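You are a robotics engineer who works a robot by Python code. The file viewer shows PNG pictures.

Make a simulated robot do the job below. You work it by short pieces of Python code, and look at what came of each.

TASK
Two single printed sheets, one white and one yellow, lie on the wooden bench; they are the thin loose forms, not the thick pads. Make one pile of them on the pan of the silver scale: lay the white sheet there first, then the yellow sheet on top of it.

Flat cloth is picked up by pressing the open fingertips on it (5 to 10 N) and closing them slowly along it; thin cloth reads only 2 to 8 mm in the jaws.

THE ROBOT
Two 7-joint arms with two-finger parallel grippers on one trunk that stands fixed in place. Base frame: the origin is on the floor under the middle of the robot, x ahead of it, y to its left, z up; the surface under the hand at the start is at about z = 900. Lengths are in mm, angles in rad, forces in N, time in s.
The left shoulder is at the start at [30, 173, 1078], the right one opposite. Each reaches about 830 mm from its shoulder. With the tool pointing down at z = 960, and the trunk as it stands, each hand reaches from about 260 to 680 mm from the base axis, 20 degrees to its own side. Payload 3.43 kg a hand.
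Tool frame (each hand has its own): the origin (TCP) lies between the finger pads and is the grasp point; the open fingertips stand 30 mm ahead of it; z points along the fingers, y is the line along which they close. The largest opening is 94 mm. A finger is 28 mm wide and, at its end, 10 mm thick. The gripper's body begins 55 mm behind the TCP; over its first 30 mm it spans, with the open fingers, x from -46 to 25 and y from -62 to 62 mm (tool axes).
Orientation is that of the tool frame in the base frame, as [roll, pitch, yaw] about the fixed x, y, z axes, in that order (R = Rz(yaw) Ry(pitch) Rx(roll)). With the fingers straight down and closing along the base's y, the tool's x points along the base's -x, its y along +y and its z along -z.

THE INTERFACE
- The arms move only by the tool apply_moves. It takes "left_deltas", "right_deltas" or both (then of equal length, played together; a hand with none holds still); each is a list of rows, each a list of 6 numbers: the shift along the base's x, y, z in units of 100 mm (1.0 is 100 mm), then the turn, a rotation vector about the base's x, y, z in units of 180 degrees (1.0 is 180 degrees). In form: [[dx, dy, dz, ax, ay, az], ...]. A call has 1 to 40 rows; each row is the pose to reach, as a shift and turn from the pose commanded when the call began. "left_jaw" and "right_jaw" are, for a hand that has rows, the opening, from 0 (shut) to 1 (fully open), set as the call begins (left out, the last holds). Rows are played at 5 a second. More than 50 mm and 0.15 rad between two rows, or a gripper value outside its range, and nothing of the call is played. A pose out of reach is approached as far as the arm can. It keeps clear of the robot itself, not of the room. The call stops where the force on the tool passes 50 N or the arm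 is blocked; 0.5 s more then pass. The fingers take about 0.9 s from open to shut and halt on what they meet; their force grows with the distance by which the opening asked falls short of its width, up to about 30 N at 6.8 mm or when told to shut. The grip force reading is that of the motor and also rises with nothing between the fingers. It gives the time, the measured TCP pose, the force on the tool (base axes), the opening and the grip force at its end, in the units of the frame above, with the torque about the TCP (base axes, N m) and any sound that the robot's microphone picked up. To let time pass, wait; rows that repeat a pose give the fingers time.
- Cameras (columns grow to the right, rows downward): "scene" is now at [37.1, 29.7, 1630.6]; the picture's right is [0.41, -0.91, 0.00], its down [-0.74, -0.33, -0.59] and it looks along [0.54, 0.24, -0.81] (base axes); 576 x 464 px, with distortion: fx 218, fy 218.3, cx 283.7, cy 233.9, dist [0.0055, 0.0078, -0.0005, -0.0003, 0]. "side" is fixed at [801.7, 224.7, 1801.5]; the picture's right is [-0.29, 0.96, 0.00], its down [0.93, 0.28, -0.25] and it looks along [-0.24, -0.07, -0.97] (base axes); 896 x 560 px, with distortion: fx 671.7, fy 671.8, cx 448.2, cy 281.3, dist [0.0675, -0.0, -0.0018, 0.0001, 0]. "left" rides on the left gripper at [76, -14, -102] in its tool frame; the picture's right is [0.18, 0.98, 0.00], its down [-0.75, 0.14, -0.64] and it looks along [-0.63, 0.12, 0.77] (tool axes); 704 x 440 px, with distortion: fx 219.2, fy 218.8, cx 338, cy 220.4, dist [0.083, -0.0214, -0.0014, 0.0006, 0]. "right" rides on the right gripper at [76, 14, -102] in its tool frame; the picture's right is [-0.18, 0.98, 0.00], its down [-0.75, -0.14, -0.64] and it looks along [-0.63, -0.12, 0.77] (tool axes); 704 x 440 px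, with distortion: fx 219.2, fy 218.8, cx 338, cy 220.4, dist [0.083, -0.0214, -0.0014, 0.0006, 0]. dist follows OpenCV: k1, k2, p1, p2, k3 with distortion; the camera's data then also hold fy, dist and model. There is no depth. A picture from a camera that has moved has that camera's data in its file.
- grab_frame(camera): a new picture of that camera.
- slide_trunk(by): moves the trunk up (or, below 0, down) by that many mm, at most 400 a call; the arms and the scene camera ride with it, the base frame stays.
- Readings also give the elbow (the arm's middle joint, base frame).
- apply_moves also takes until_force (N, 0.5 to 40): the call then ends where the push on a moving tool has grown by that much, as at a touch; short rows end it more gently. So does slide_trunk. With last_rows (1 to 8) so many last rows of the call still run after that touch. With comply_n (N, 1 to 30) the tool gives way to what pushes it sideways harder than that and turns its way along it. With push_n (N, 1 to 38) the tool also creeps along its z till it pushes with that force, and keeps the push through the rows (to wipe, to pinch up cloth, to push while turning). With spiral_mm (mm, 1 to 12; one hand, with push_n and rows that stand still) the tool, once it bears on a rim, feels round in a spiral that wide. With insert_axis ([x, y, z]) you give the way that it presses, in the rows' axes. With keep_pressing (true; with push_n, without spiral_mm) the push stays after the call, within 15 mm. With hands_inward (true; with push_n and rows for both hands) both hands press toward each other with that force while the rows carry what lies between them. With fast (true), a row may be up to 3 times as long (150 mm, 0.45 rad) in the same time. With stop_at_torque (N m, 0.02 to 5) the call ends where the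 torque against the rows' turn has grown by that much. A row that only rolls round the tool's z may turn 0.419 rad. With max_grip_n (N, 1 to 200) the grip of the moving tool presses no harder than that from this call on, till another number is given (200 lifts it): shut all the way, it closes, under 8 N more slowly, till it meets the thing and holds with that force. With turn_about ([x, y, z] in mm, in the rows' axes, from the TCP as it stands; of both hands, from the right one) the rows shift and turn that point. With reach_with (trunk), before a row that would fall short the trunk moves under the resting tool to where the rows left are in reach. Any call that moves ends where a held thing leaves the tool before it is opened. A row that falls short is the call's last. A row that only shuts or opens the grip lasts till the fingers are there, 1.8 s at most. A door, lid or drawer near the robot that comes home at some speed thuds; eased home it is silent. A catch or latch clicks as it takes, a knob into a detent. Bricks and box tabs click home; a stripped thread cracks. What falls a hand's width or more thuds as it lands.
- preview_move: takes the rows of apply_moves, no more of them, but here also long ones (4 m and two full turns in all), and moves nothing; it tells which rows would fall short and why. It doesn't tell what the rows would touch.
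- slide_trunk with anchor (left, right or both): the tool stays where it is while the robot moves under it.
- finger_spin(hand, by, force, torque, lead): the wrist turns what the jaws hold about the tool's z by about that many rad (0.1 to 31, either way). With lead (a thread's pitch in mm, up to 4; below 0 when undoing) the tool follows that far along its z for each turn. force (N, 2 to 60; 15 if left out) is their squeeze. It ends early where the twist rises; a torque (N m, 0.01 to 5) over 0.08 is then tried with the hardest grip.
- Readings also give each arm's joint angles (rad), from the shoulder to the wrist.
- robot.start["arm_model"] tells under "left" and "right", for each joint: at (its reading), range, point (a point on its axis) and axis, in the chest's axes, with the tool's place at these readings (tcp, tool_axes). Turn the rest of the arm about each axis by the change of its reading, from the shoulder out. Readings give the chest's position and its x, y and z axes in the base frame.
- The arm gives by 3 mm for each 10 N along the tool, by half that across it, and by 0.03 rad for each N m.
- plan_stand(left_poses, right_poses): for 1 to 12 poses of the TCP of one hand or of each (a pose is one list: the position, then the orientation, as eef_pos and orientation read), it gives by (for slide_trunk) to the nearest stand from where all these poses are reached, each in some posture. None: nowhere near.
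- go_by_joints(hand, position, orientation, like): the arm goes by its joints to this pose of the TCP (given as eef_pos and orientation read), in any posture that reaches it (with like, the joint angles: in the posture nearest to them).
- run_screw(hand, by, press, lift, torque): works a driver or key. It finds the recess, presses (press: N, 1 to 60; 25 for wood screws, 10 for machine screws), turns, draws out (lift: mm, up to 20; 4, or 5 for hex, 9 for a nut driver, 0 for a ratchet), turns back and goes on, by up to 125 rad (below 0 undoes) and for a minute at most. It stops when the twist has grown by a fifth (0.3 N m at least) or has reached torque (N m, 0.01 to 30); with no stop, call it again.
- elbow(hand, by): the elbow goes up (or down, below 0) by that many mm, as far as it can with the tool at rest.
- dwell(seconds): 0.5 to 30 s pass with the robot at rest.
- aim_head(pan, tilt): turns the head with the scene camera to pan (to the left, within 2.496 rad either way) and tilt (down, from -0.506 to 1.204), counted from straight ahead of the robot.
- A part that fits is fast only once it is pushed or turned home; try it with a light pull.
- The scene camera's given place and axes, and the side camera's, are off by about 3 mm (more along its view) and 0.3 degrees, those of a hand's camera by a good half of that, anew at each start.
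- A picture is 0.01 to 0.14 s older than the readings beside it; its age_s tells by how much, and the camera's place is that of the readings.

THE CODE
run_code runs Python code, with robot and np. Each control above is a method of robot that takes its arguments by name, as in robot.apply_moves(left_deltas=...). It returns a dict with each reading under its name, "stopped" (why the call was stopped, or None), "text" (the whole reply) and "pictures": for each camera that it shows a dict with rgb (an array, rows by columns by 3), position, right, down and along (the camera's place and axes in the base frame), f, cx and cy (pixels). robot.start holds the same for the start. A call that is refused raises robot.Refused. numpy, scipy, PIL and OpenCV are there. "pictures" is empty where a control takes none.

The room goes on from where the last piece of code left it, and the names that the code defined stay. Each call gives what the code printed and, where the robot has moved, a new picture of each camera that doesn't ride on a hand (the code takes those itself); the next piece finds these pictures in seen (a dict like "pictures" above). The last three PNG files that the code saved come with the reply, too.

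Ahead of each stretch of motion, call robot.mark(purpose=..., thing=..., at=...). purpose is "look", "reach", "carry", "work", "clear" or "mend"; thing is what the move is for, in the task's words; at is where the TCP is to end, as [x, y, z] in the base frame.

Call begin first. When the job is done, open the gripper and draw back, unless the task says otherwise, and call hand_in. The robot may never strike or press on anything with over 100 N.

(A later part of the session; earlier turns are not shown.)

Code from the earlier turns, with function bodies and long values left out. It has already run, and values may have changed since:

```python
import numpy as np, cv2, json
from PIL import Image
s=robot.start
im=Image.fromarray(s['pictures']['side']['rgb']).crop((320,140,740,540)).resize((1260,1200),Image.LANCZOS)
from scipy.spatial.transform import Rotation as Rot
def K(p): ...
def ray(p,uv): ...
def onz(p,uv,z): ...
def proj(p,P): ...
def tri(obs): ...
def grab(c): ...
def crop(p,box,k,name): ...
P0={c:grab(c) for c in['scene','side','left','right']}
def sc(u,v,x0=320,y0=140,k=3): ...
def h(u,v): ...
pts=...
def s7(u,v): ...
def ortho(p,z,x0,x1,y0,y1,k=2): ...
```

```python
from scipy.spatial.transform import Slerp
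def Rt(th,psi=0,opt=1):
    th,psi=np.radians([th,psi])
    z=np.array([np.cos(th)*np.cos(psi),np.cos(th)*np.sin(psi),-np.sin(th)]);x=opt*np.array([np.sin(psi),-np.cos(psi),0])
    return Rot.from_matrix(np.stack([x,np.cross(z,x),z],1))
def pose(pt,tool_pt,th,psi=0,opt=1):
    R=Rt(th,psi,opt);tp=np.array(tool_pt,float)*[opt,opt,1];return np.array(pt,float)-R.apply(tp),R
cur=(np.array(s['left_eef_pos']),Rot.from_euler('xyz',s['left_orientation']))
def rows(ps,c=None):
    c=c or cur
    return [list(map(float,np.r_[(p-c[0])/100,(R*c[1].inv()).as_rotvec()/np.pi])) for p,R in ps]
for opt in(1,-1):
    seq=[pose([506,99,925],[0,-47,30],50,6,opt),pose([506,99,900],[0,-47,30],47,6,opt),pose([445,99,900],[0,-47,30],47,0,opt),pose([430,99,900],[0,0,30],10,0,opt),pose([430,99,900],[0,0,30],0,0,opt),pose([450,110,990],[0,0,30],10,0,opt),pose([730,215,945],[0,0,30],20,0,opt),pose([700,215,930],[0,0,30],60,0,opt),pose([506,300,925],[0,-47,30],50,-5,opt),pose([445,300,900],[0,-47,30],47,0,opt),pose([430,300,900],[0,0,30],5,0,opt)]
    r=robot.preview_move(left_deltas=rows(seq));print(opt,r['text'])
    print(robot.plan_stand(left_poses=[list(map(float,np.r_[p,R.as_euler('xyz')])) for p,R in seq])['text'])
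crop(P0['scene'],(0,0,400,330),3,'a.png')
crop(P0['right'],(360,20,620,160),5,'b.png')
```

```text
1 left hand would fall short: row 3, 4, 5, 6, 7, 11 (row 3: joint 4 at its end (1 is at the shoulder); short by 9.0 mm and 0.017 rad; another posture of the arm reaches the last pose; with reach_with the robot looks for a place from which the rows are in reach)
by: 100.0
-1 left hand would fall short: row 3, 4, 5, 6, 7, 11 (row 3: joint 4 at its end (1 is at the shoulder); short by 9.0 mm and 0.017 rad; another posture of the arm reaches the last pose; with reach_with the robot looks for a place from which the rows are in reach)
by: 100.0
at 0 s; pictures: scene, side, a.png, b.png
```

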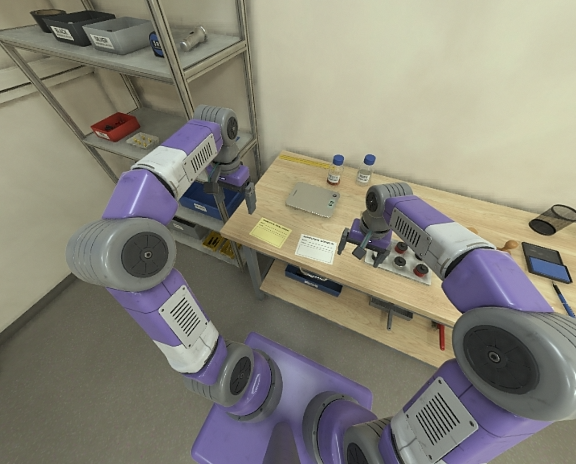

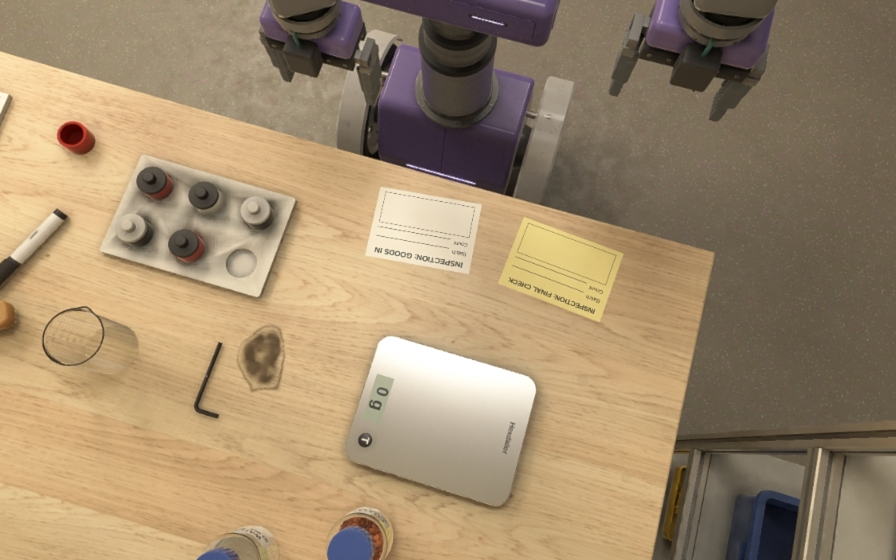

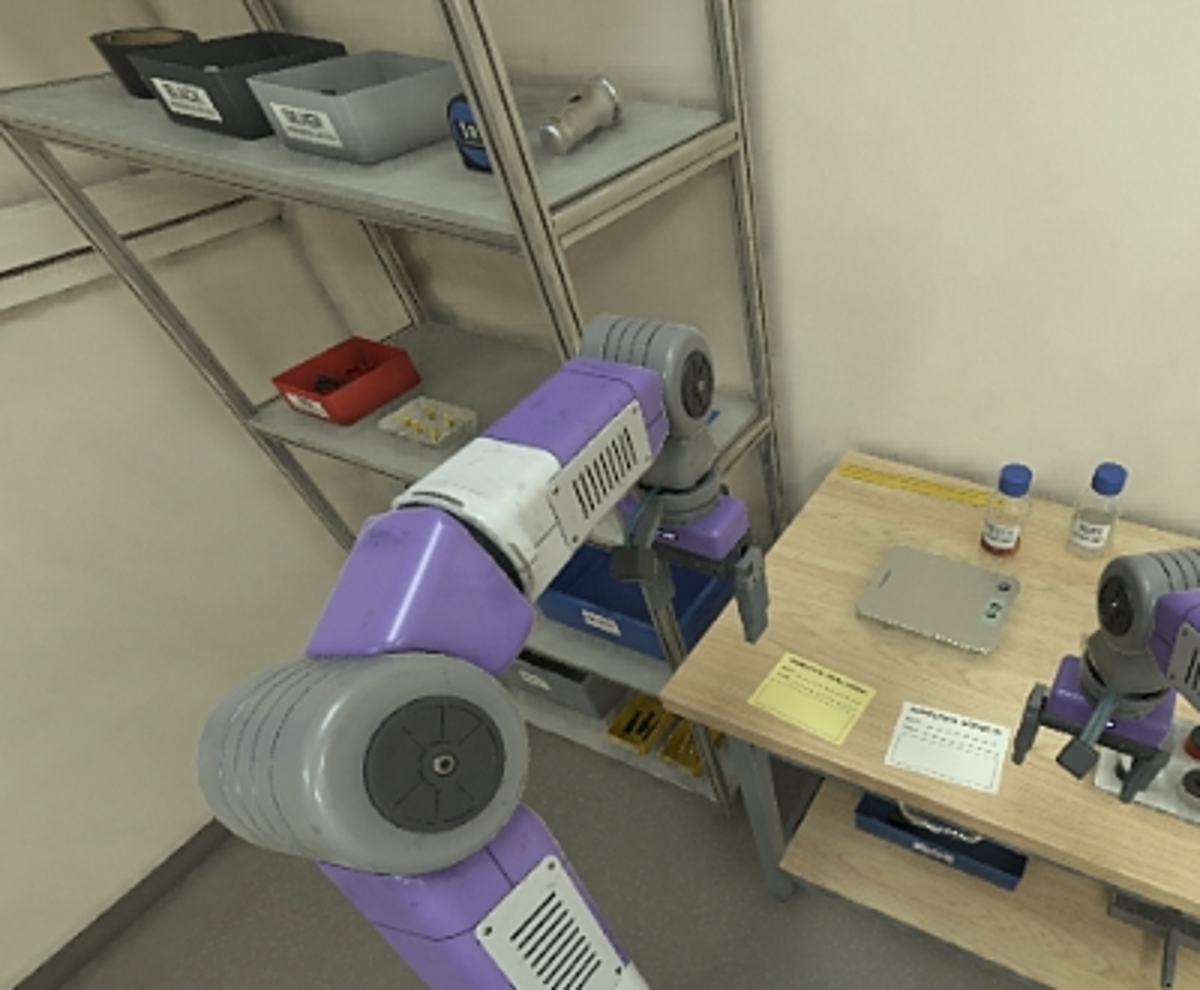

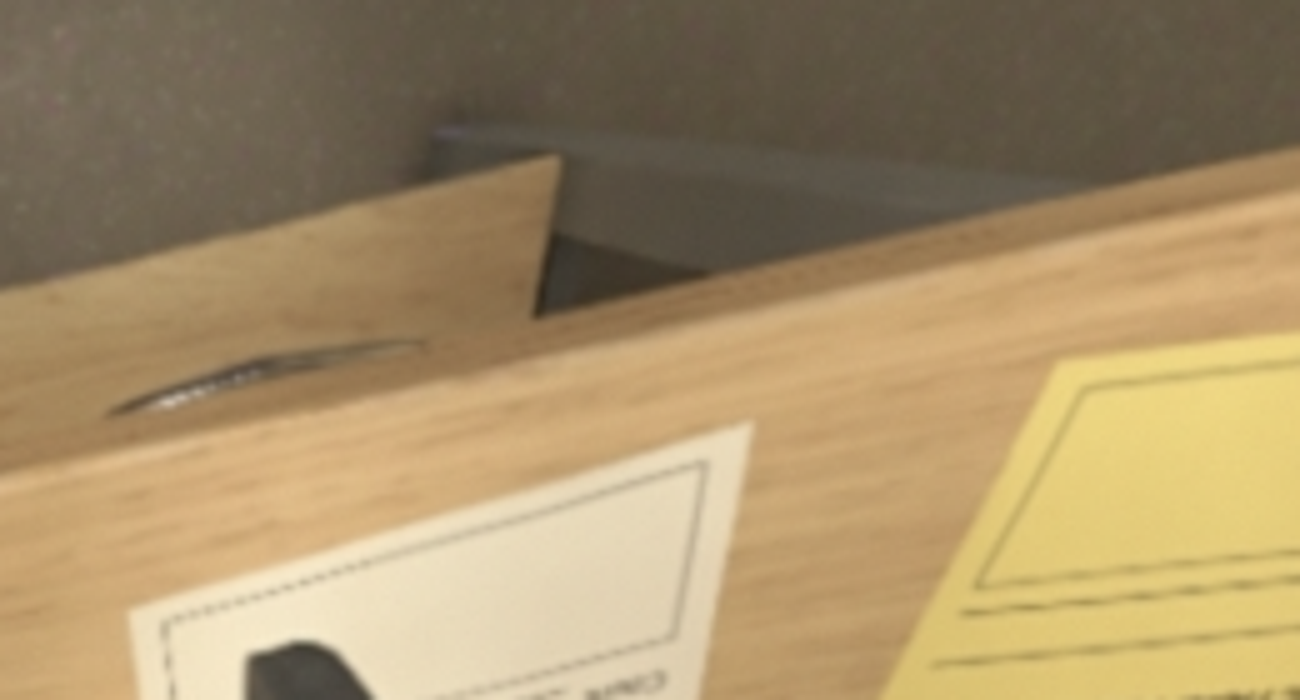

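```python
from scipy.optimize import least_squares
M=s['arm_model']['left'];q0=np.array(M['at']);rng=np.array(M['range']);PT=np.array(M['point']);AX=np.array(M['axis']);AX/=np.linalg.norm(AX,axis=1)[:,None]
def fk(q):
    R=np.eye(3);t=np.zeros(3);ps=[]
    for i in range(7):
        ps.append(R@PT[i]+t)
        Ri=Rot.from_rotvec(AX[i]*(q[i]-q0[i])).as_matrix();t=t+R@(PT[i]-Ri@PT[i]);R=R@Ri
    return R@np.array(M['tcp'])+t,R@np.array(M['tool_axes']).T,np.array(ps)
for a in(0.035,.3,.6,2.3,2.565):
    q=q0.copy();q[3]=a;ps=fk(q)[2];print(a,np.linalg.norm(ps[5]-ps[1]))
def ik(p,R,qi,dz):
    ch=np.array([0,0,1078.9+dz])
    def f(q):
        t,Rm,_=fk(q);return np.r_[t+ch-p,200*Rot.from_matrix(Rm@R.as_matrix().T).as_rotvec(),1*(q-qi)]
    r=least_squares(f,np.clip(qi,rng[:,0]+1e-3,rng[:,1]-1e-3),bounds=(rng[:,0],rng[:,1]));return r.x,np.linalg.norm(r.fun[:6]),fk(r.x)[2]+ch
np.set_printoptions(precision=2,suppress=True,linewidth=160)
opt=1
seq=[pose([506,99,925],[0,-47,30],50,6,opt),pose([506,99,900],[0,-47,30],47,6,opt),pose([445,99,900],[0,-47,30],47,0,opt),pose([430,99,900],[0,0,30],15,0,opt),pose([430,99,900],[0,0,30],5,0,opt),pose([450,110,950],[0,0,30],15,0,opt),pose([520,130,980],[0,0,30],15,0,opt),pose([730,215,945],[0,0,30],20,0,opt),pose([700,215,930],[0,0,30],60,0,opt),pose([506,300,925],[0,-47,30],50,-5,opt),pose([445,300,900],[0,-47,30],47,0,opt),pose([430,300,900],[0,0,30],5,0,opt)]
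for dz in(100,150,200):
    q=q0.copy();c=(cur[0]+[0,0,dz],cur[1]);print(dz)
    for p,R in seq:
        sl=Slerp([0,1],Rot.concatenate([c[1],R]))
        for a in np.linspace(0,1,7)[1:]:
            q,e,ps=ik(c[0]+(p-c[0])*a,sl(a),q,dz)
        c=(p,R);print(q,round(e,1),ps[3].round(),ps[5].round(),round(np.linalg.norm(ps[5]-ps[1])))
print('leg foot',onz(P0['left'],sc(755,108,200,60,5),0),onz(P0['right'],sc(440,130,360,20,5),0),onz(P0['scene'],sc(782,902,0,0,3),0))
print('shelf foot',onz(P0['scene'],sc(730,835,0,0,3),0))
```

```text
0.035 621.1821263225869
0.3 623.6926000162033
0.6 613.3660266950455
2.3 318.88848419545917
2.565 245.5157344701139
100
[-0.61  1.   -0.45  2.29  0.4  -0.66  1.62] 0.0 [ 274.   81. 1371.] [ 320.   79. 1075.] 322
[-0.57  1.11 -0.42  2.26  0.38 -0.79  1.67] 0.0 [ 293.   71. 1339.] [ 312.   79. 1040.] 329
[-0.55  1.12 -0.4   2.48  0.25 -1.02  1.71] 0.0 [ 297.   74. 1335.] [ 250.   99. 1040.] 271
[-0.53  1.47 -0.36  2.41  0.44 -1.81  1.86] 0.0 [ 316.   30. 1229.] [203.  99. 961.] 288
[-0.5   1.61 -0.35  2.31  0.53 -2.01  1.91] 0.0 [ 317.   23. 1184.] [196.  99. 920.] 316
[-0.59  1.29 -0.45  2.5   0.37 -1.7   1.85] 0.0 [ 304.   40. 1291.] [ 223.  110. 1011.] 264
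[-0.58  1.13 -0.59  2.37  0.2  -1.44  1.8 ] 0.0 [ 296.   71. 1335.] [ 293.  130. 1041.] 300
[-0.24  1.26 -0.66  1.49 -0.13 -0.76  1.92] 0.0 [ 342.  148. 1265.] [ 509.  215. 1025.] 505
[ 0.04  1.06 -0.11  1.17 -0.46  0.38  1.8 ] 0.0 [ 329.  231. 1292.] [ 582.  215. 1134.] 556
[ 0.14  0.73 -0.45  2.22 -0.59 -0.62  1.62] 0.0 [ 264.  294. 1368.] [ 320.  316. 1075.] 339
[ 0.19  0.84 -0.49  2.41 -0.45 -0.96  1.5 ] 0.0 [ 283.  300. 1338.] [ 250.  300. 1040.] 290
[ 0.49  1.23 -0.37  2.25 -0.63 -1.94  1.32] 0.0 [ 302.  350. 1196.] [196. 300. 920.] 332
150
[-0.43  1.11 -0.3   2.21  0.42 -0.79  1.52] 0.0 [ 312.  103. 1373.] [ 320.   79. 1075.] 342
[-0.39  1.23 -0.29  2.17  0.4  -0.91  1.56] 0.0 [ 325.   95. 1339.] [ 312.   79. 1040.] 353
[-0.37  1.25 -0.28  2.37  0.26 -1.13  1.61] 0.0 [ 329.   97. 1329.] [ 250.   99. 1040.] 300
[-0.35  1.59 -0.28  2.27  0.36 -1.88  1.73] 0.0 [ 336.   64. 1227.] [203.  99. 961.] 328
[-0.44  1.75 -0.34  2.15  0.52 -2.01  1.88] 0.0 [ 317.   29. 1185.] [196.  99. 920.] 358
[-0.51  1.45 -0.42  2.38  0.38 -1.75  1.86] 0.0 [ 319.   38. 1285.] [ 223.  110. 1011.] 298
[-0.51  1.29 -0.55  2.27  0.24 -1.51  1.83] 0.0 [ 317.   63. 1332.] [ 293.  130. 1041.] 326
[-0.19  1.39 -0.67  1.39 -0.08 -0.8   1.93] 0.0 [ 351.  145. 1270.] [ 509.  215. 1025.] 522
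[ 0.07  1.17 -0.12  1.13 -0.5   0.32  1.82] 0.0 [ 340.  229. 1308.] [ 582.  215. 1134.] 562
[ 0.16  0.91 -0.48  2.15 -0.57 -0.74  1.63] 0.0 [ 297.  289. 1372.] [ 320.  316. 1075.] 358
[ 0.22  1.03 -0.49  2.31 -0.43 -1.06  1.52] 0.0 [ 311.  297. 1333.] [ 250.  300. 1040.] 317
[ 0.5   1.39 -0.38  2.09 -0.59 -1.96  1.36] 0.0 [ 307.  340. 1196.] [196. 300. 920.] 372
200
[-0.28  1.25 -0.2   2.12  0.41 -0.89  1.45] 0.0 [ 337.  121. 1371.] [ 320.   79. 1075.] 367
[-0.25  1.36 -0.2   2.05  0.38 -0.98  1.48] 0.0 [ 344.  116. 1335.] [ 312.   79. 1040.] 382
[-0.23  1.39 -0.22  2.24  0.24 -1.19  1.53] 0.0 [ 346.  117. 1323.] [ 250.   99. 1040.] 334
[-0.21  1.7  -0.24  2.1   0.27 -1.9   1.63] 0.0 [ 340.   92. 1227.] [203.  99. 961.] 370
[-0.33  1.86 -0.33  1.97  0.45 -2.01  1.8 ] 0.0 [ 317.   50. 1190.] [196.  99. 920.] 402
[-0.4   1.58 -0.37  2.23  0.36 -1.8   1.8 ] 0.0 [ 332.   55. 1285.] [ 223.  110. 1011.] 336
[-0.4   1.42 -0.48  2.15  0.24 -1.57  1.78] 0.0 [ 335.   75. 1332.] [ 293.  130. 1041.] 357
[-0.11  1.51 -0.62  1.26 -0.05 -0.81  1.88] 0.0 [ 354.  156. 1275.] [ 509.  215. 1025.] 544
[ 0.09  1.29 -0.14  1.05 -0.46  0.27  1.8 ] 0.0 [ 348.  224. 1320.] [ 582.  215. 1134.] 573
[ 0.21  1.06 -0.45  2.05 -0.53 -0.8   1.61] 0.0 [ 317.  291. 1373.] [ 320.  316. 1075.] 382
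[ 0.28  1.19 -0.46  2.19 -0.41 -1.11  1.51] 0.0 [ 324.  300. 1330.] [ 250.  300. 1040.] 349
[ 0.55  1.53 -0.38  1.92 -0.57 -1.94  1.38] 0.0 [ 300.  335. 1199.] [196. 300. 920.] 415
leg foot [491.32 415.53   0.  ] [495.36 412.38   0.  ] [489.3  423.72   0.  ]
shelf foot [594.91 636.34   0.  ]
at 0 s; pictures: none, as the robot has not moved
```

```python
for opt in(1,-1):
  for dz in(40,70,100,150):
    seq=[pose([506,99,925],[0,-47,30],50,6,opt),pose([506,99,900],[0,-47,30],47,6,opt),pose([445,99,900],[0,-47,30],47,0,opt),pose([430,99,900],[0,0,30],20,0,opt),pose([430,99,900],[0,0,30],15,0,opt),pose([430,99,900],[0,0,30],10,0,opt),pose([430,99,900],[0,0,30],5,0,opt),pose([460,110,950],[0,0,30],15,0,opt),pose([730,215,945],[0,0,30],20,0,opt),pose([700,215,930],[0,0,30],60,0,opt),pose([506,300,925],[0,-47,30],50,-5,opt),pose([445,300,900],[0,-47,30],47,0,opt),pose([430,300,900],[0,0,30],10,0,opt),pose([430,300,900],[0,0,30],5,0,opt)]
    seq=[(p-[0,0,dz],R) for p,R in seq]
    r=robot.preview_move(left_deltas=rows(seq));print(opt,dz,r['text'])
print(r.keys())
```

```text
1 40 left hand would fall short: row 4, 5, 6, 7, 8 (row 4: joint 4 at its end (1 is at the shoulder); short by 22.0 mm and 0.506 rad; another posture of the arm reaches the last pose; with reach_with the robot looks for a place from which the rows are in reach)
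1 70 every row is in reach
1 100 every row is in reach
1 150 every row is in reach
-1 40 left hand would fall short: row 4, 5, 6, 7, 8, 9, 10, 13, 14 (row 4: joint 4 at its end (1 is at the shoulder); short by 22.0 mm and 0.506 rad; another posture of the arm reaches the last pose; with reach_with the robot looks for a place from which the rows are in reach)
-1 70 every row is in reach
-1 100 every row is in reach
-1 150 every row is in reach
dict_keys(['stopped', 'text', 'every row is in reach', 'pictures'])
at 0 s; pictures: scene, side
```

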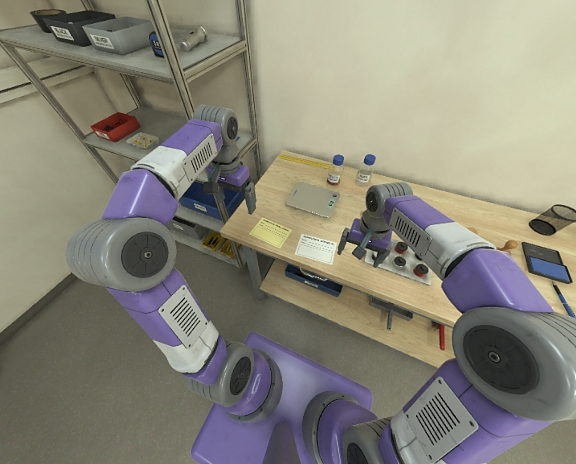

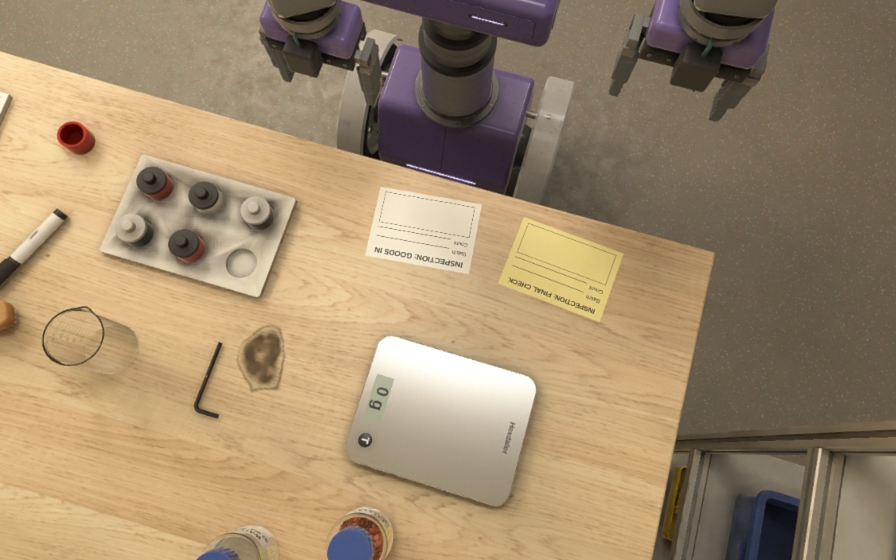

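```python
from scipy.interpolate import PchipInterpolator, CubicSpline
def upd(r):
    global cur,last
    last=r;cur=(np.array(r['left_eef_pos'],float),Rot.from_euler('xyz',r['left_orientation']));return r
def tp(t): return cur[0]+cur[1].apply(t)
def show(r):
    z=cur[1].apply([0,0,1]);x=cur[1].apply([1,0,0])
    print('t',r['time'],'stop',r['stopped'],'tcp',cur[0],'tip',tp([0,0,30]),'tilt %.1f yaw %.1f roll %.2f'%(np.degrees(np.arcsin(-z[2])),np.degrees(np.arctan2(x[0],-x[1])),np.degrees(np.arcsin(x[2]))),'F',r['left_ft_force'],'w',r['left_grip_width'],r['left_grip_force'],'elbow',r['left_elbow'],'q',r['left_joint angles'],'chest',r.get('chest position'))
def ease(n):
    t=np.arange(1,n+1)/n;return 0.5-0.5*np.cos(np.pi*t)
def bez(ctrl,u):
    c=np.array(ctrl,float)
    while len(c)>1:c=c[:-1]*(1-u)+c[1:]*u
    return c[0]
def chk(ps,c=None):
    a=[c or cur]+ps
    print('rows',len(ps),'max step',max(np.linalg.norm(a[i+1][0]-a[i][0]) for i in range(len(ps))),max((a[i+1][1]*a[i][1].inv()).magnitude() for i in range(len(ps))))
UP=[0,-47,30]
goal=pose([493,98,925],UP,52,6)
robot.mark(purpose='reach',thing='white sheet',at=list(map(float,goal[0])))
r=upd(robot.slide_trunk(by=100));show(r)
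sl=Slerp([0,1],Rot.concatenate([cur[1],goal[1]]))
ctrl=[cur[0],[410,300,1130],[420,110,1020],goal[0]]
ps=[(bez(ctrl,u),sl(u)) for u in ease(20)]
chk(ps);pv=robot.preview_move(left_deltas=rows(ps));print(pv['text'])
if 'every row' in pv['text']:
    r=upd(robot.apply_moves(left_deltas=rows(ps),left_jaw=1));show(r);print(r['text'])
    PL=grab('left');crop(PL,(0,0,704,440),2,'a.png')
```

```text
t 1.8 stop None tcp [ 392.5  334.5 1295.6] tip [ 392.47  334.49 1265.6 ] tilt 89.9 yaw -89.9 roll 0.06 F [-0.4, 0.2, -0.1] w 93.8 0.0 elbow [96.6, 289.6, 1473.4] q [0.093, 0.101, -0.024, 1.456, -0.346, 1.545, -0.115] chest [1.0, -0.0, 1179.4]
rows 20 max step 38.75293952835097 0.1384710271181823
every row is in reach
t 6.1 stop None tcp [438.3  92.8 919.2] tip [456.56  94.76 895.47] tilt 52.3 yaw 6.1 roll 0.00 F [-1.4, 0.7, -0.2] w 93.8 0.0 elbow [231.1, -10.2, 1353.9] q [-0.942, 1.173, -0.789, 2.321, -0.019, -0.553, 2.274] chest [0.8, -0.1, 1179.3]
time: 6.1
left_eef_pos: [438.3, 92.8, 919.2]
left_orientation: [-2.483, 0.0, -1.464]
left_ft_force: [-1.4, 0.7, -0.2]
left_moment: [-0.01, 0.02, -0.01]
left_grip_width: 93.8
left_grip_force: 0.0
left_joint angles: [-0.942, 1.173, -0.789, 2.321, -0.019, -0.553, 2.274]
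left_elbow: [231.1, -10.2, 1353.9]
right_eef_pos: [428.3, -37.8, 1200.9]
right_orientation: [3.141, 0.0, 3.142]
right_ft_force: [-0.4, -0.8, 0.5]
right_moment: [-0.03, -0.03, -0.03]
right_grip_width: 93.9
right_grip_force: 0.0
right_joint angles: [-0.531, 0.438, -0.07, 1.627, -0.297, 1.253, 0.581]
right_elbow: [176.8, -190.1, 1466.8]
left joints allow a turn about the tool's z of: [1.92, -3.491]
trunk travel left (down, up): [-295.0, 115.0]
chest position: [0.8, -0.1, 1179.3]
chest axes: [[1.0, 0.0, 0.0], [0.0, 1.0, 0.0001], [0.0, -0.0001, 1.0]]
head pan, tilt: [0.417, 0.937]
at 6 s; pictures: scene, side, a.png
```

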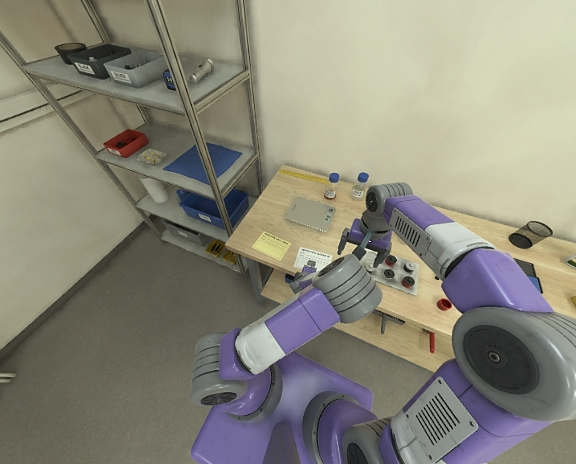

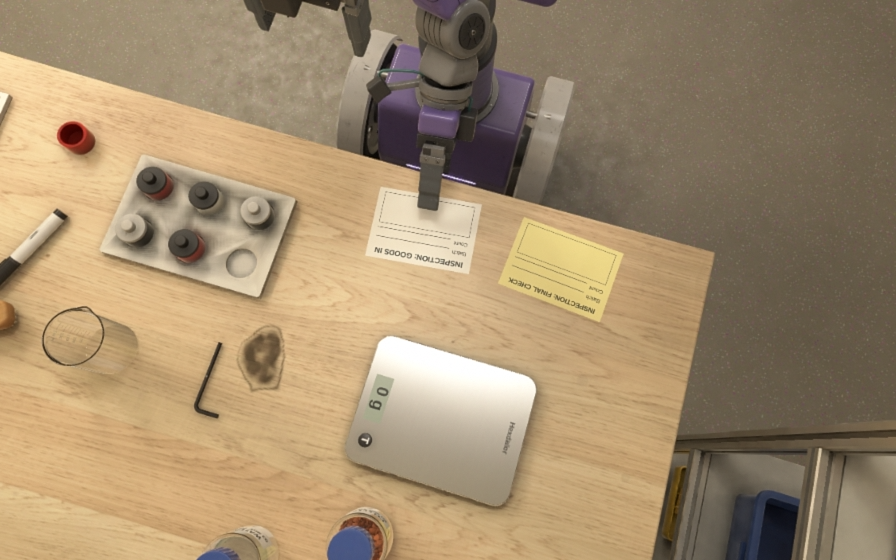

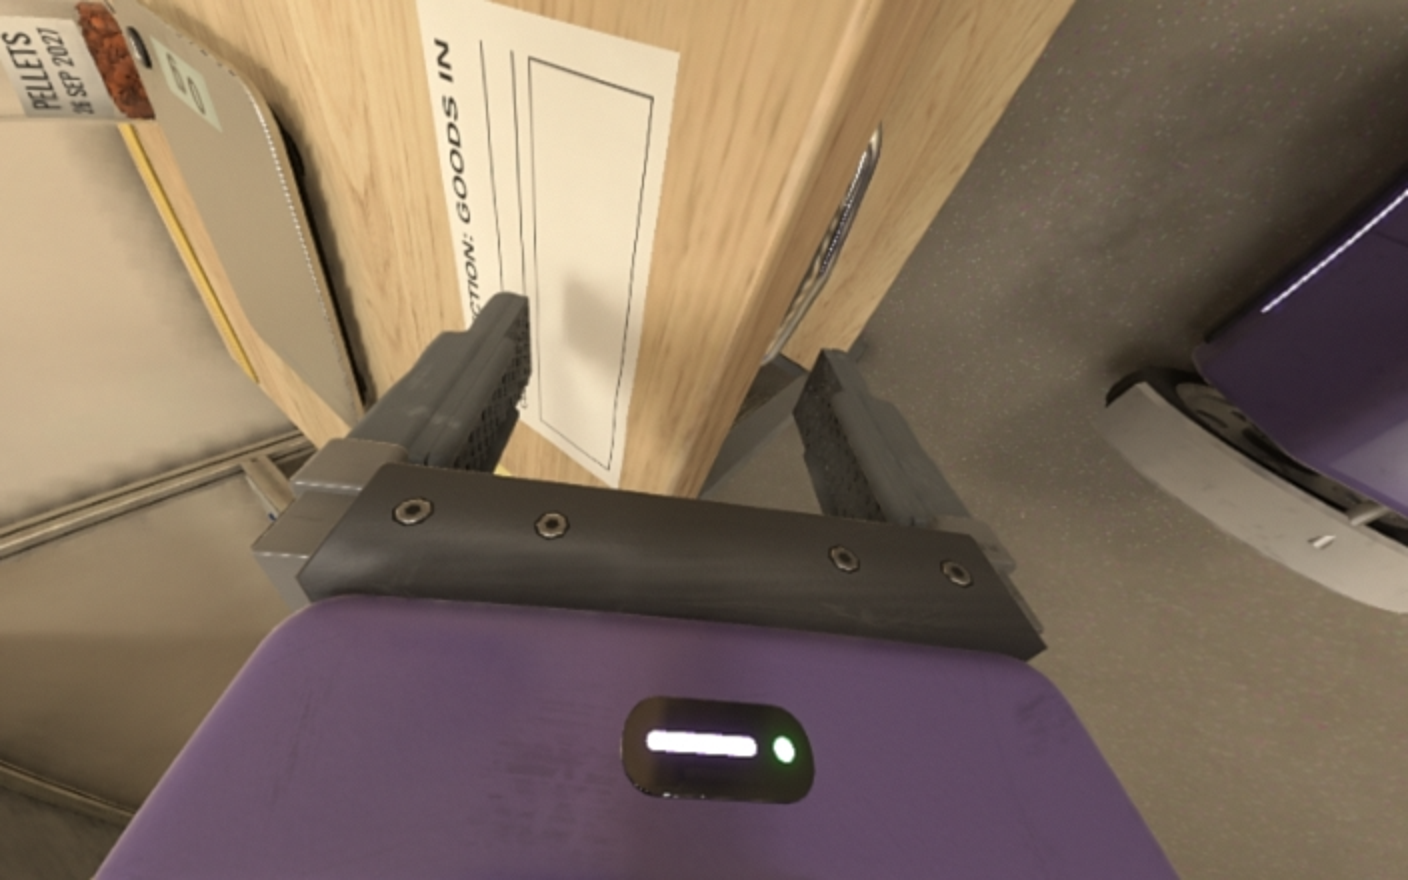

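```python
cmd=goal
print('tips px',[(proj(PL,tp(t))[0]*2+.5).round() for t in([14,-47,30],[-14,-47,30],[14,-57,30],[14,47,30],[-14,47,30],[14,57,30])])
for z in (898,900,902):
    a,b=onz(PL,h(679,53),z),onz(PL,h(617,488),z);print(z,a,b,np.linalg.norm(a-b),'edge',onz(PL,h(868,15),z),onz(PL,h(775,220),z),onz(PL,h(665,490),z))
print('T',tri([(PL,h(139,47)),(P0['side'],sc(135,901))]),tri([(PL,h(186,86)),(P0['side'],sc(177,776))]))
seq=[pose([506,99,900],UP,52,6),pose([442,99,900],UP,52,0),pose([430,99,900],[0,0,30],30,0),pose([430,99,900],[0,0,30],15,0),pose([430,99,900],[0,0,30],10,0),pose([430,99,900],[0,0,30],5,0),pose([460,110,950],[0,0,30],15,0),pose([730,215,945],[0,0,30],20,0),pose([700,215,930],[0,0,30],60,0)]
print(robot.preview_move(left_deltas=rows(seq))['text'])
crop(PL,(240,0,480,260),5,'a.png')
```

```text
tips px [array([530., 306.]), array([533., 383.]), array([496., 299.]), array([819., 357.]), array([790., 423.]), array([848., 362.])]
898 [479.08  18.98 898.  ] [463.77 164.39 898.  ] 146.20469445429987 edge [439.53   4.17 898.  ] [441.31  39.17 898.  ] [441.61 143.9  898.  ]
900 [477.55  18.84 900.  ] [462.51 161.58 900.  ] 143.53184812058328 edge [438.72   4.3  900.  ] [440.46  38.66 900.  ] [440.76 141.46 900.  ]
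902 [476.01  18.69 902.  ] [461.26 158.77 902.  ] 140.8590017868666 edge [437.91   4.42 902.  ] [439.62  38.14 902.  ] [439.91 139.03 902.  ]
T (array([816.46, 114.41, 918.7 ]), [3.4, 3.4]) (array([761.72, 115.32, 918.17]), [3.2, 3.2])
every row is in reach
at 6 s; pictures: scene, side, a.png
```

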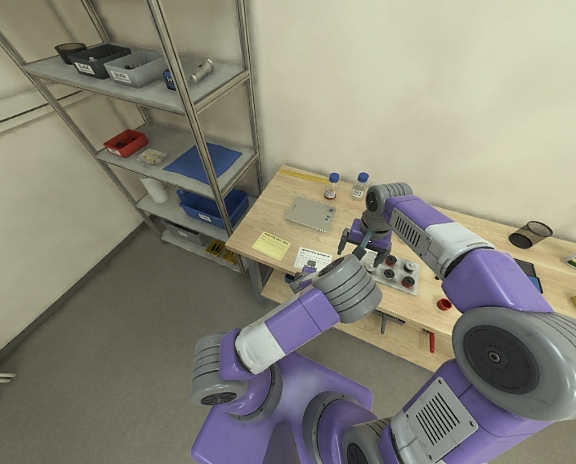

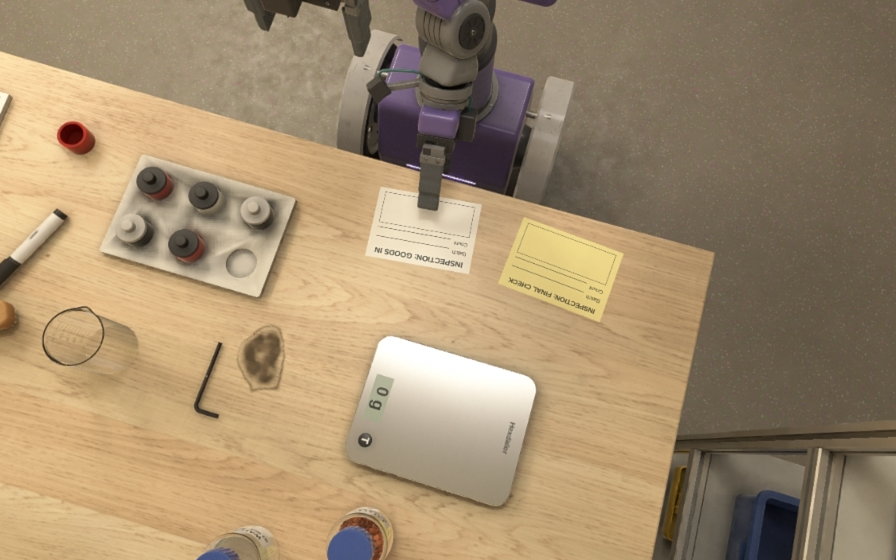

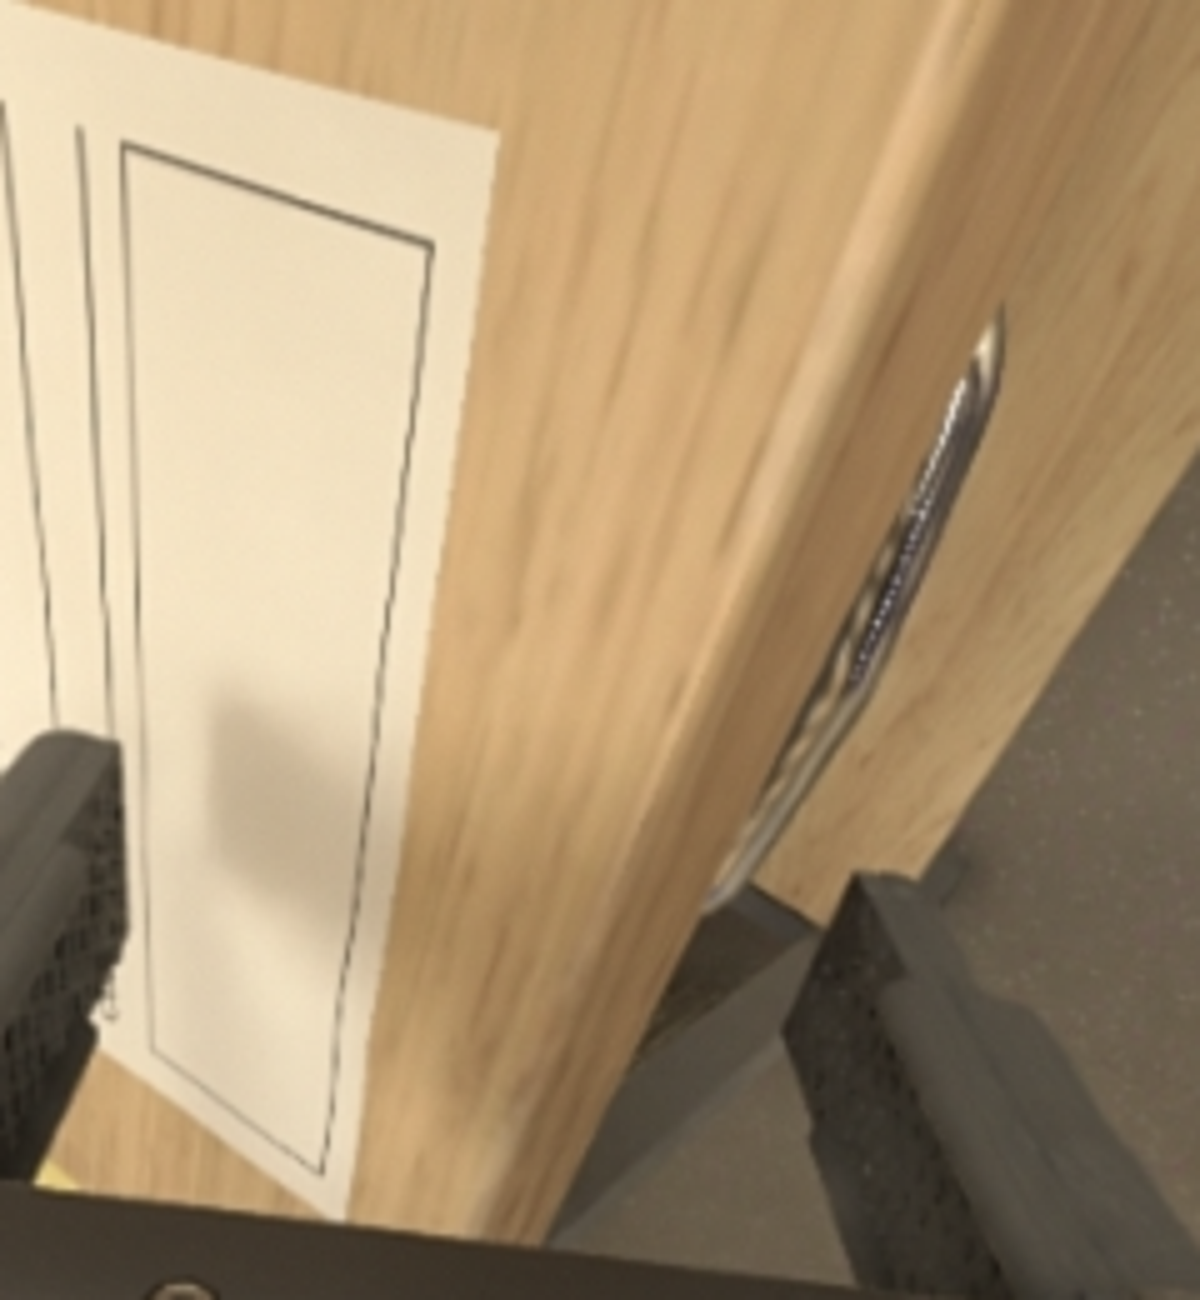

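```python
crop(P0['left'],(160,65,240,110),14,'a.png')
crop(P0['right'],(370,75,460,115),13,'b.png')
crop(P0['scene'],(280,250,350,300),16,'c.png')
```

```text
at 6 s; pictures: a.png, b.png, c.png
```

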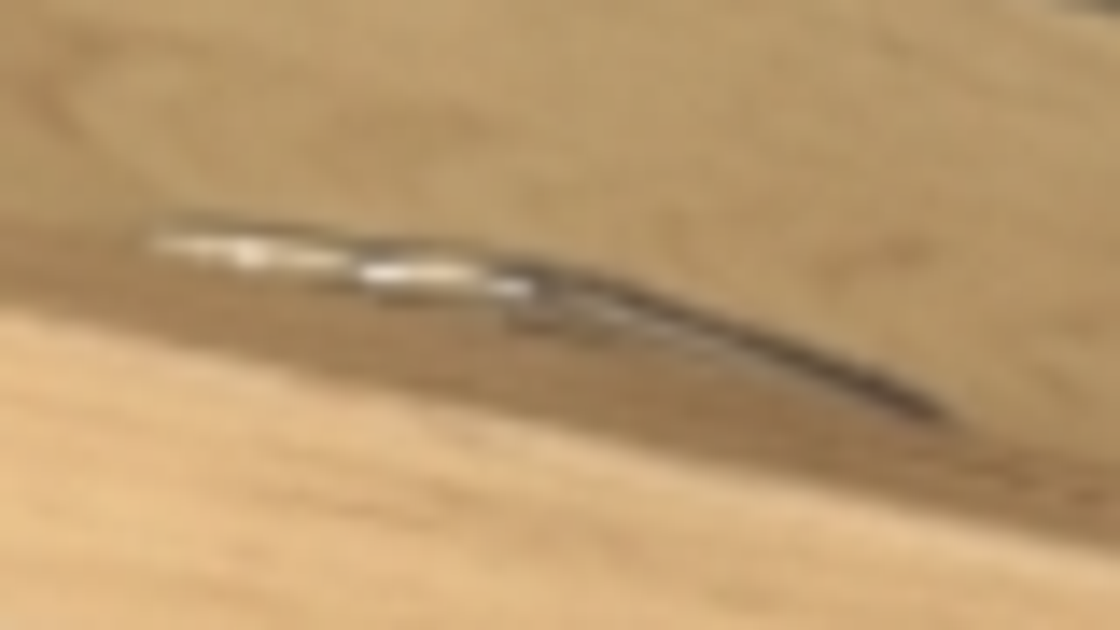

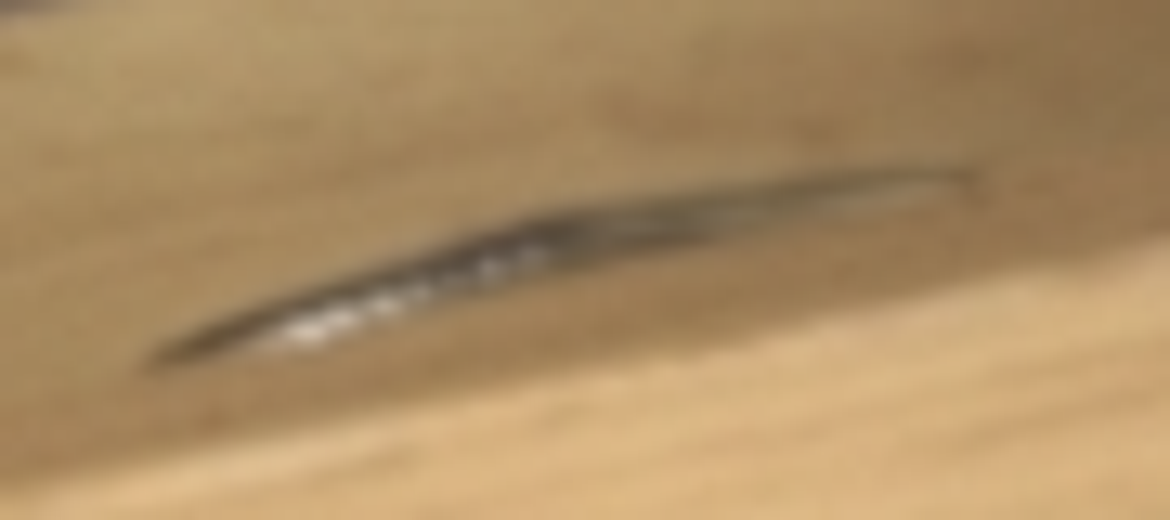

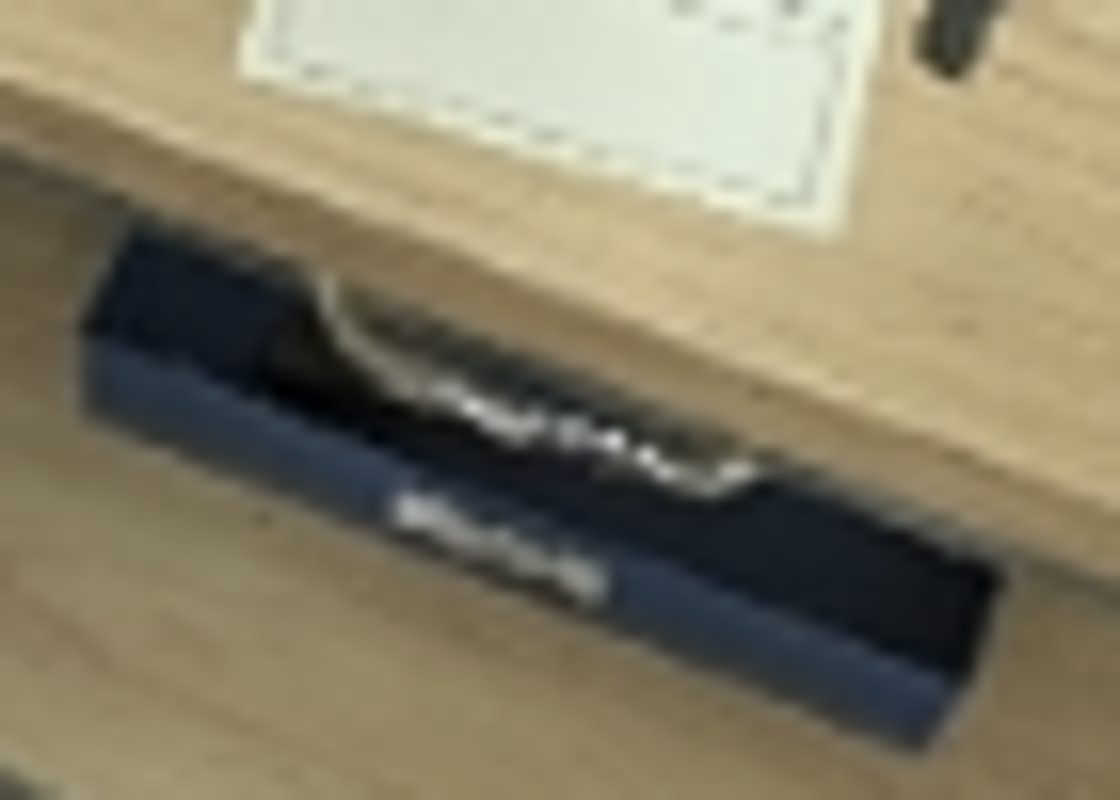

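```python
obs=[(P0['left'],sc(545,290,160,65,14)),(P0['right'],sc(555,235,370,75,13)),(PL,sc(860,690,240,0,5)),(P0['scene'],sc(520,435,280,250,16))]
print(tri(obs),tri(obs[:3]),tri(obs[1:]),tri(obs[2:]))
Z=tri(obs)[0][2]
print([onz(PL,sc(u,v,240,0,5),Z) for u,v in[(1003,310),(1000,390),(868,700),(745,888),(705,915)]])
def onx(p,uv,x):
    o,d=ray(p,uv);return o+d*(x-o[0])/d[0]
print('under edge',onx(PL,sc(1185,0,240,0,5),436),onx(PL,sc(640,1050,240,0,5),436),onx(P0['scene'],sc(900,505,280,250,16),434))
print('top edge',[onz(PL,sc(u,v,240,0,5),898) for u,v in[(1010,0),(780,540),(500,1220)]])
```

```text
(array([446.86,  77.37, 798.99]), [2.5, 0.6, 4.3, 5.6]) (array([447.58,  75.89, 801.83]), [1.1, 2.0, 2.8]) (array([454.38,  82.97, 775.54]), [2.1, 2.6, 0.9]) (array([457.56,  83.58, 769.74]), [1.3, 1.3])
[array([458.48,  21.99, 798.99]), array([453.32,  30.26, 798.99]), array([448.61,  76.29, 798.99]), array([452.87, 119.45, 798.99]), array([458.07, 129.74, 798.99])]
under edge [436.    -3.57 865.64] [436.   114.64 871.28] [434.   -11.17 855.92]
top edge [array([437.92,   1.94, 898.  ]), array([437.8 ,  36.82, 898.  ]), array([436.19, 137.08, 898.  ])]
at 6 s; pictures: none, as the robot has not moved
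```

```python
ps=[pose(p,UP,52,6) for p in([496,98,921.5],[499.5,98,918],[503,98.5,914.5],[506,99,911],[508,99,907],[508,99,904],[508,99,902],[508,99,900.5],[508,99,899.3],[508,99,898.1],[508,99,897],[508,99,896],[508,99,895],[508,99,894],[508,99,893])]
robot.mark(purpose='reach',thing='white sheet',at=list(map(float,pose([508,99,899],UP,52,6)[0])))
r=upd(robot.apply_moves(left_deltas=rows(ps,cmd),until_force=3));show(r);print(tp(UP));print(r['text'][:500])
PL=grab('left');crop(PL,(180,0,480,260),4,'a.png')
```

```text
t 8.7 stop stopped in row 11 (left hand): the force on the tool changed by as much as was asked; the commanded pose now lies on the row's line, as far along as the tool got tcp [454.1  93.8 896. ] tip [472.52  95.73 872.4 ] tilt 51.9 yaw 6.1 roll 0.06 F [0.5, 0.3, 0.4] w 93.8 0.0 elbow [248.9, -10.1, 1329.5] q [-0.88, 1.241, -0.759, 2.243, -0.005, -0.571, 2.267] chest [0.7, -0.1, 1179.3]
[509.28  99.67 901.43]
time: 8.7
left_eef_pos: [454.1, 93.8, 896.0]
left_orientation: [-2.476, -0.001, -1.465]
left_ft_force: [0.5, 0.3, 0.4]
left_moment: [0.02, 0.0, -0.01]
left_grip_width: 93.8
left_grip_force: 0.0
left_joint angles: [-0.88, 1.241, -0.759, 2.243, -0.005, -0.571, 2.267]
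left_elbow: [248.9, -10.1, 1329.5]
right_eef_pos: [428.1, -37.8, 1201.0]
right_orientation: [3.141, 0.0, 3.142]
right_ft_force: [-0.3, 0.3, -0.7]
right_moment: [-0.04, 0.0, 0.01]
right_grip_width: 93.9
right_grip_force: 0.0
right_join
at 9 s; pictures: scene, side, a.png
```

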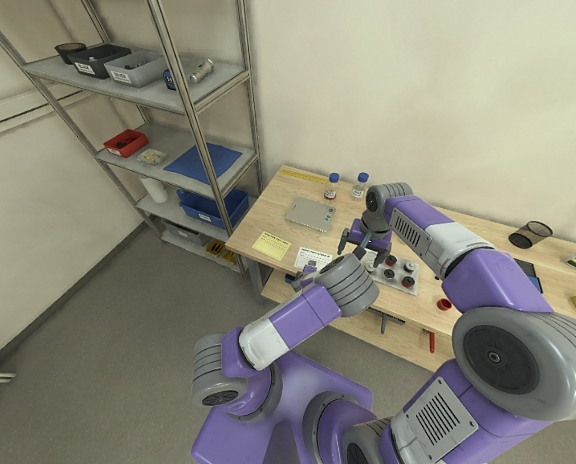

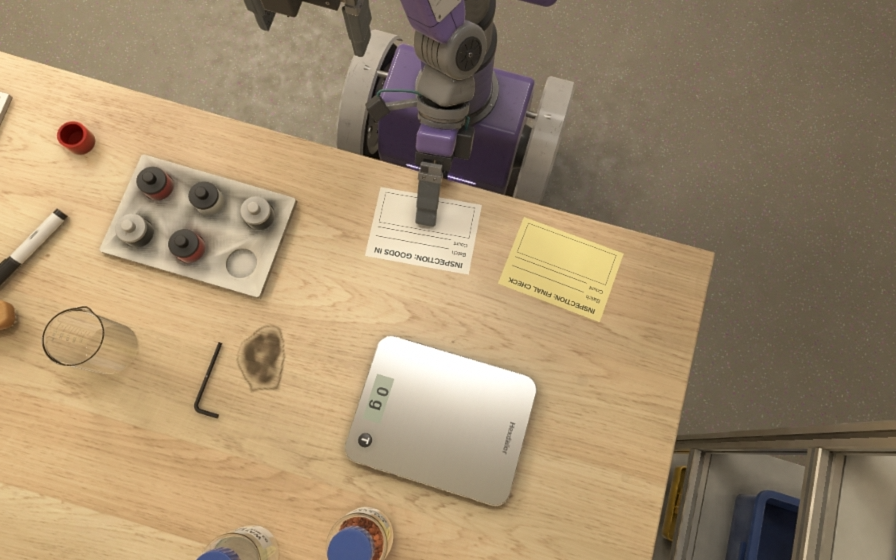

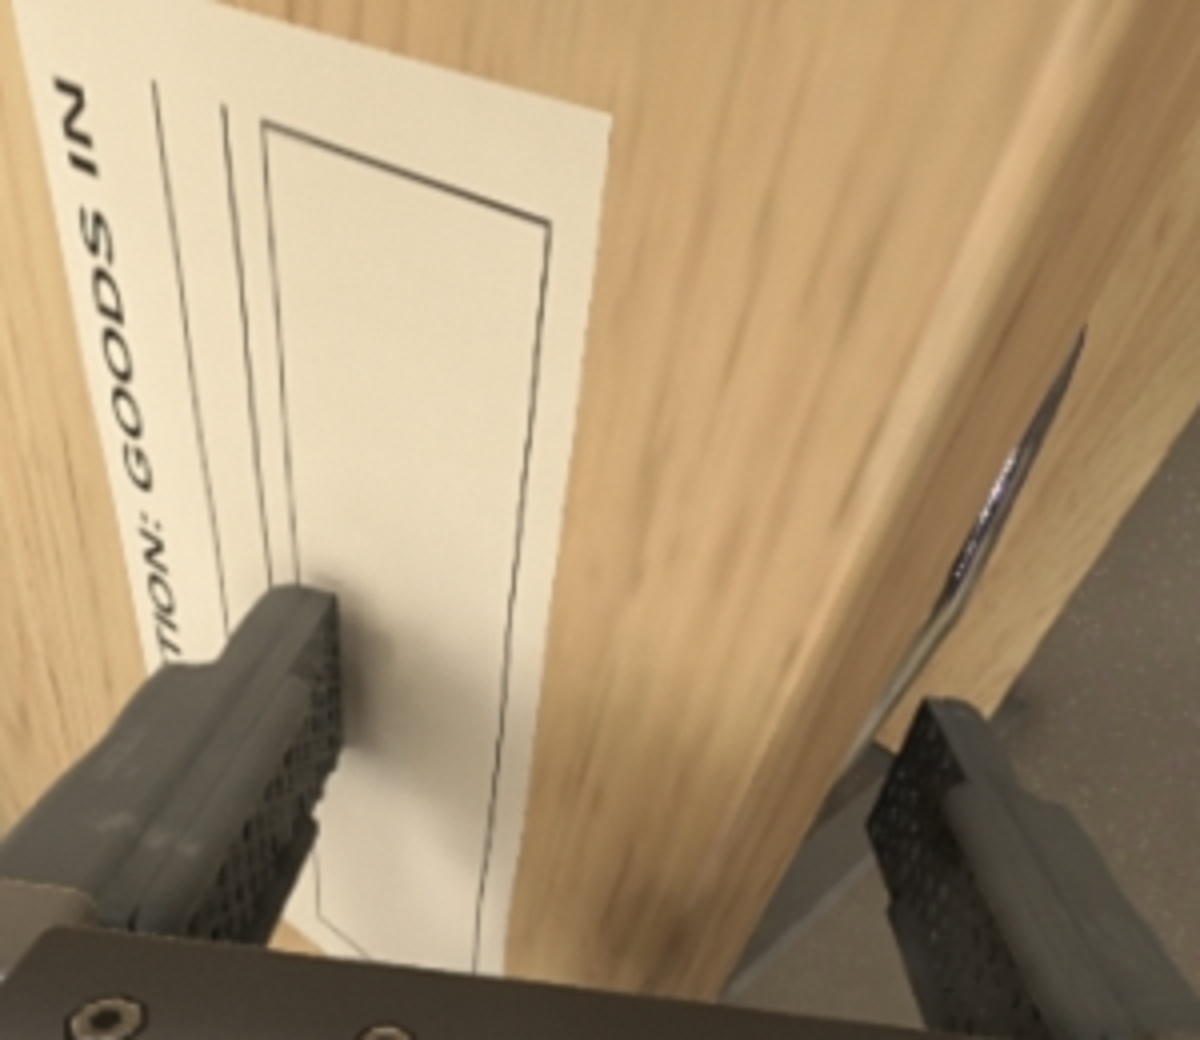

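```python
a=tp(UP);b=np.array([444,100,a[2]])
ps=[pose(a+(b-a)*u,UP,51.9,6.1*(1-u)) for u in np.r_[0,ease(14)]]
robot.mark(purpose='work',thing='white sheet',at=list(map(float,ps[-1][0])))
r=upd(robot.apply_moves(left_deltas=rows(ps),push_n=4,insert_axis=[0,0,-1]));show(r);print(tp(UP));print(r['text'][:300],r['text'][-300:])
PL=grab('left');crop(PL,(180,0,480,260),4,'a.png')
PS=grab('side');Image.fromarray(ortho(PS,900,360,620,-10,400,3)).save('b.png')
```

```text
t 12.0 stop None tcp [387.2 100.2 894.8] tip [405.91 100.23 871.35] tilt 51.4 yaw 0.2 roll 0.06 F [1.3, 0.1, 4.0] w 93.8 0.1 elbow [242.3, -19.7, 1330.8] q [-0.899, 1.248, -0.721, 2.477, -0.003, -0.841, 2.204] chest [0.7, -0.1, 1179.3]
[442.65 100.36 900.67]
time: 12.0
left_eef_pos: [387.2, 100.2, 894.8]
left_orientation: [-2.468, -0.001, -1.568]
left_ft_force: [1.3, 0.1, 4.0]
left_moment: [0.0, -0.19, -0.01]
left_grip_width: 93.8
left_grip_force: 0.1
left_joint angles: [-0.899, 1.248, -0.721, 2.477, -0.003, -0.841, 2.204]
left_elbow: [242.3, -19.7, 133 , 0.581]
right_elbow: [176.8, -190.1, 1466.8]
left joints allow a turn about the tool's z of: [1.396, -3.491]
trunk travel left (down, up): [-295.0, 115.0]
chest position: [0.7, -0.1, 1179.3]
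chest axes: [[1.0, 0.0, 0.0001], [0.0, 1.0, 0.0001], [-0.0001, -0.0001, 1.0]]
head pan, tilt: [0.417, 0.937]
at 12 s; pictures: scene, side, a.png, b.png
```

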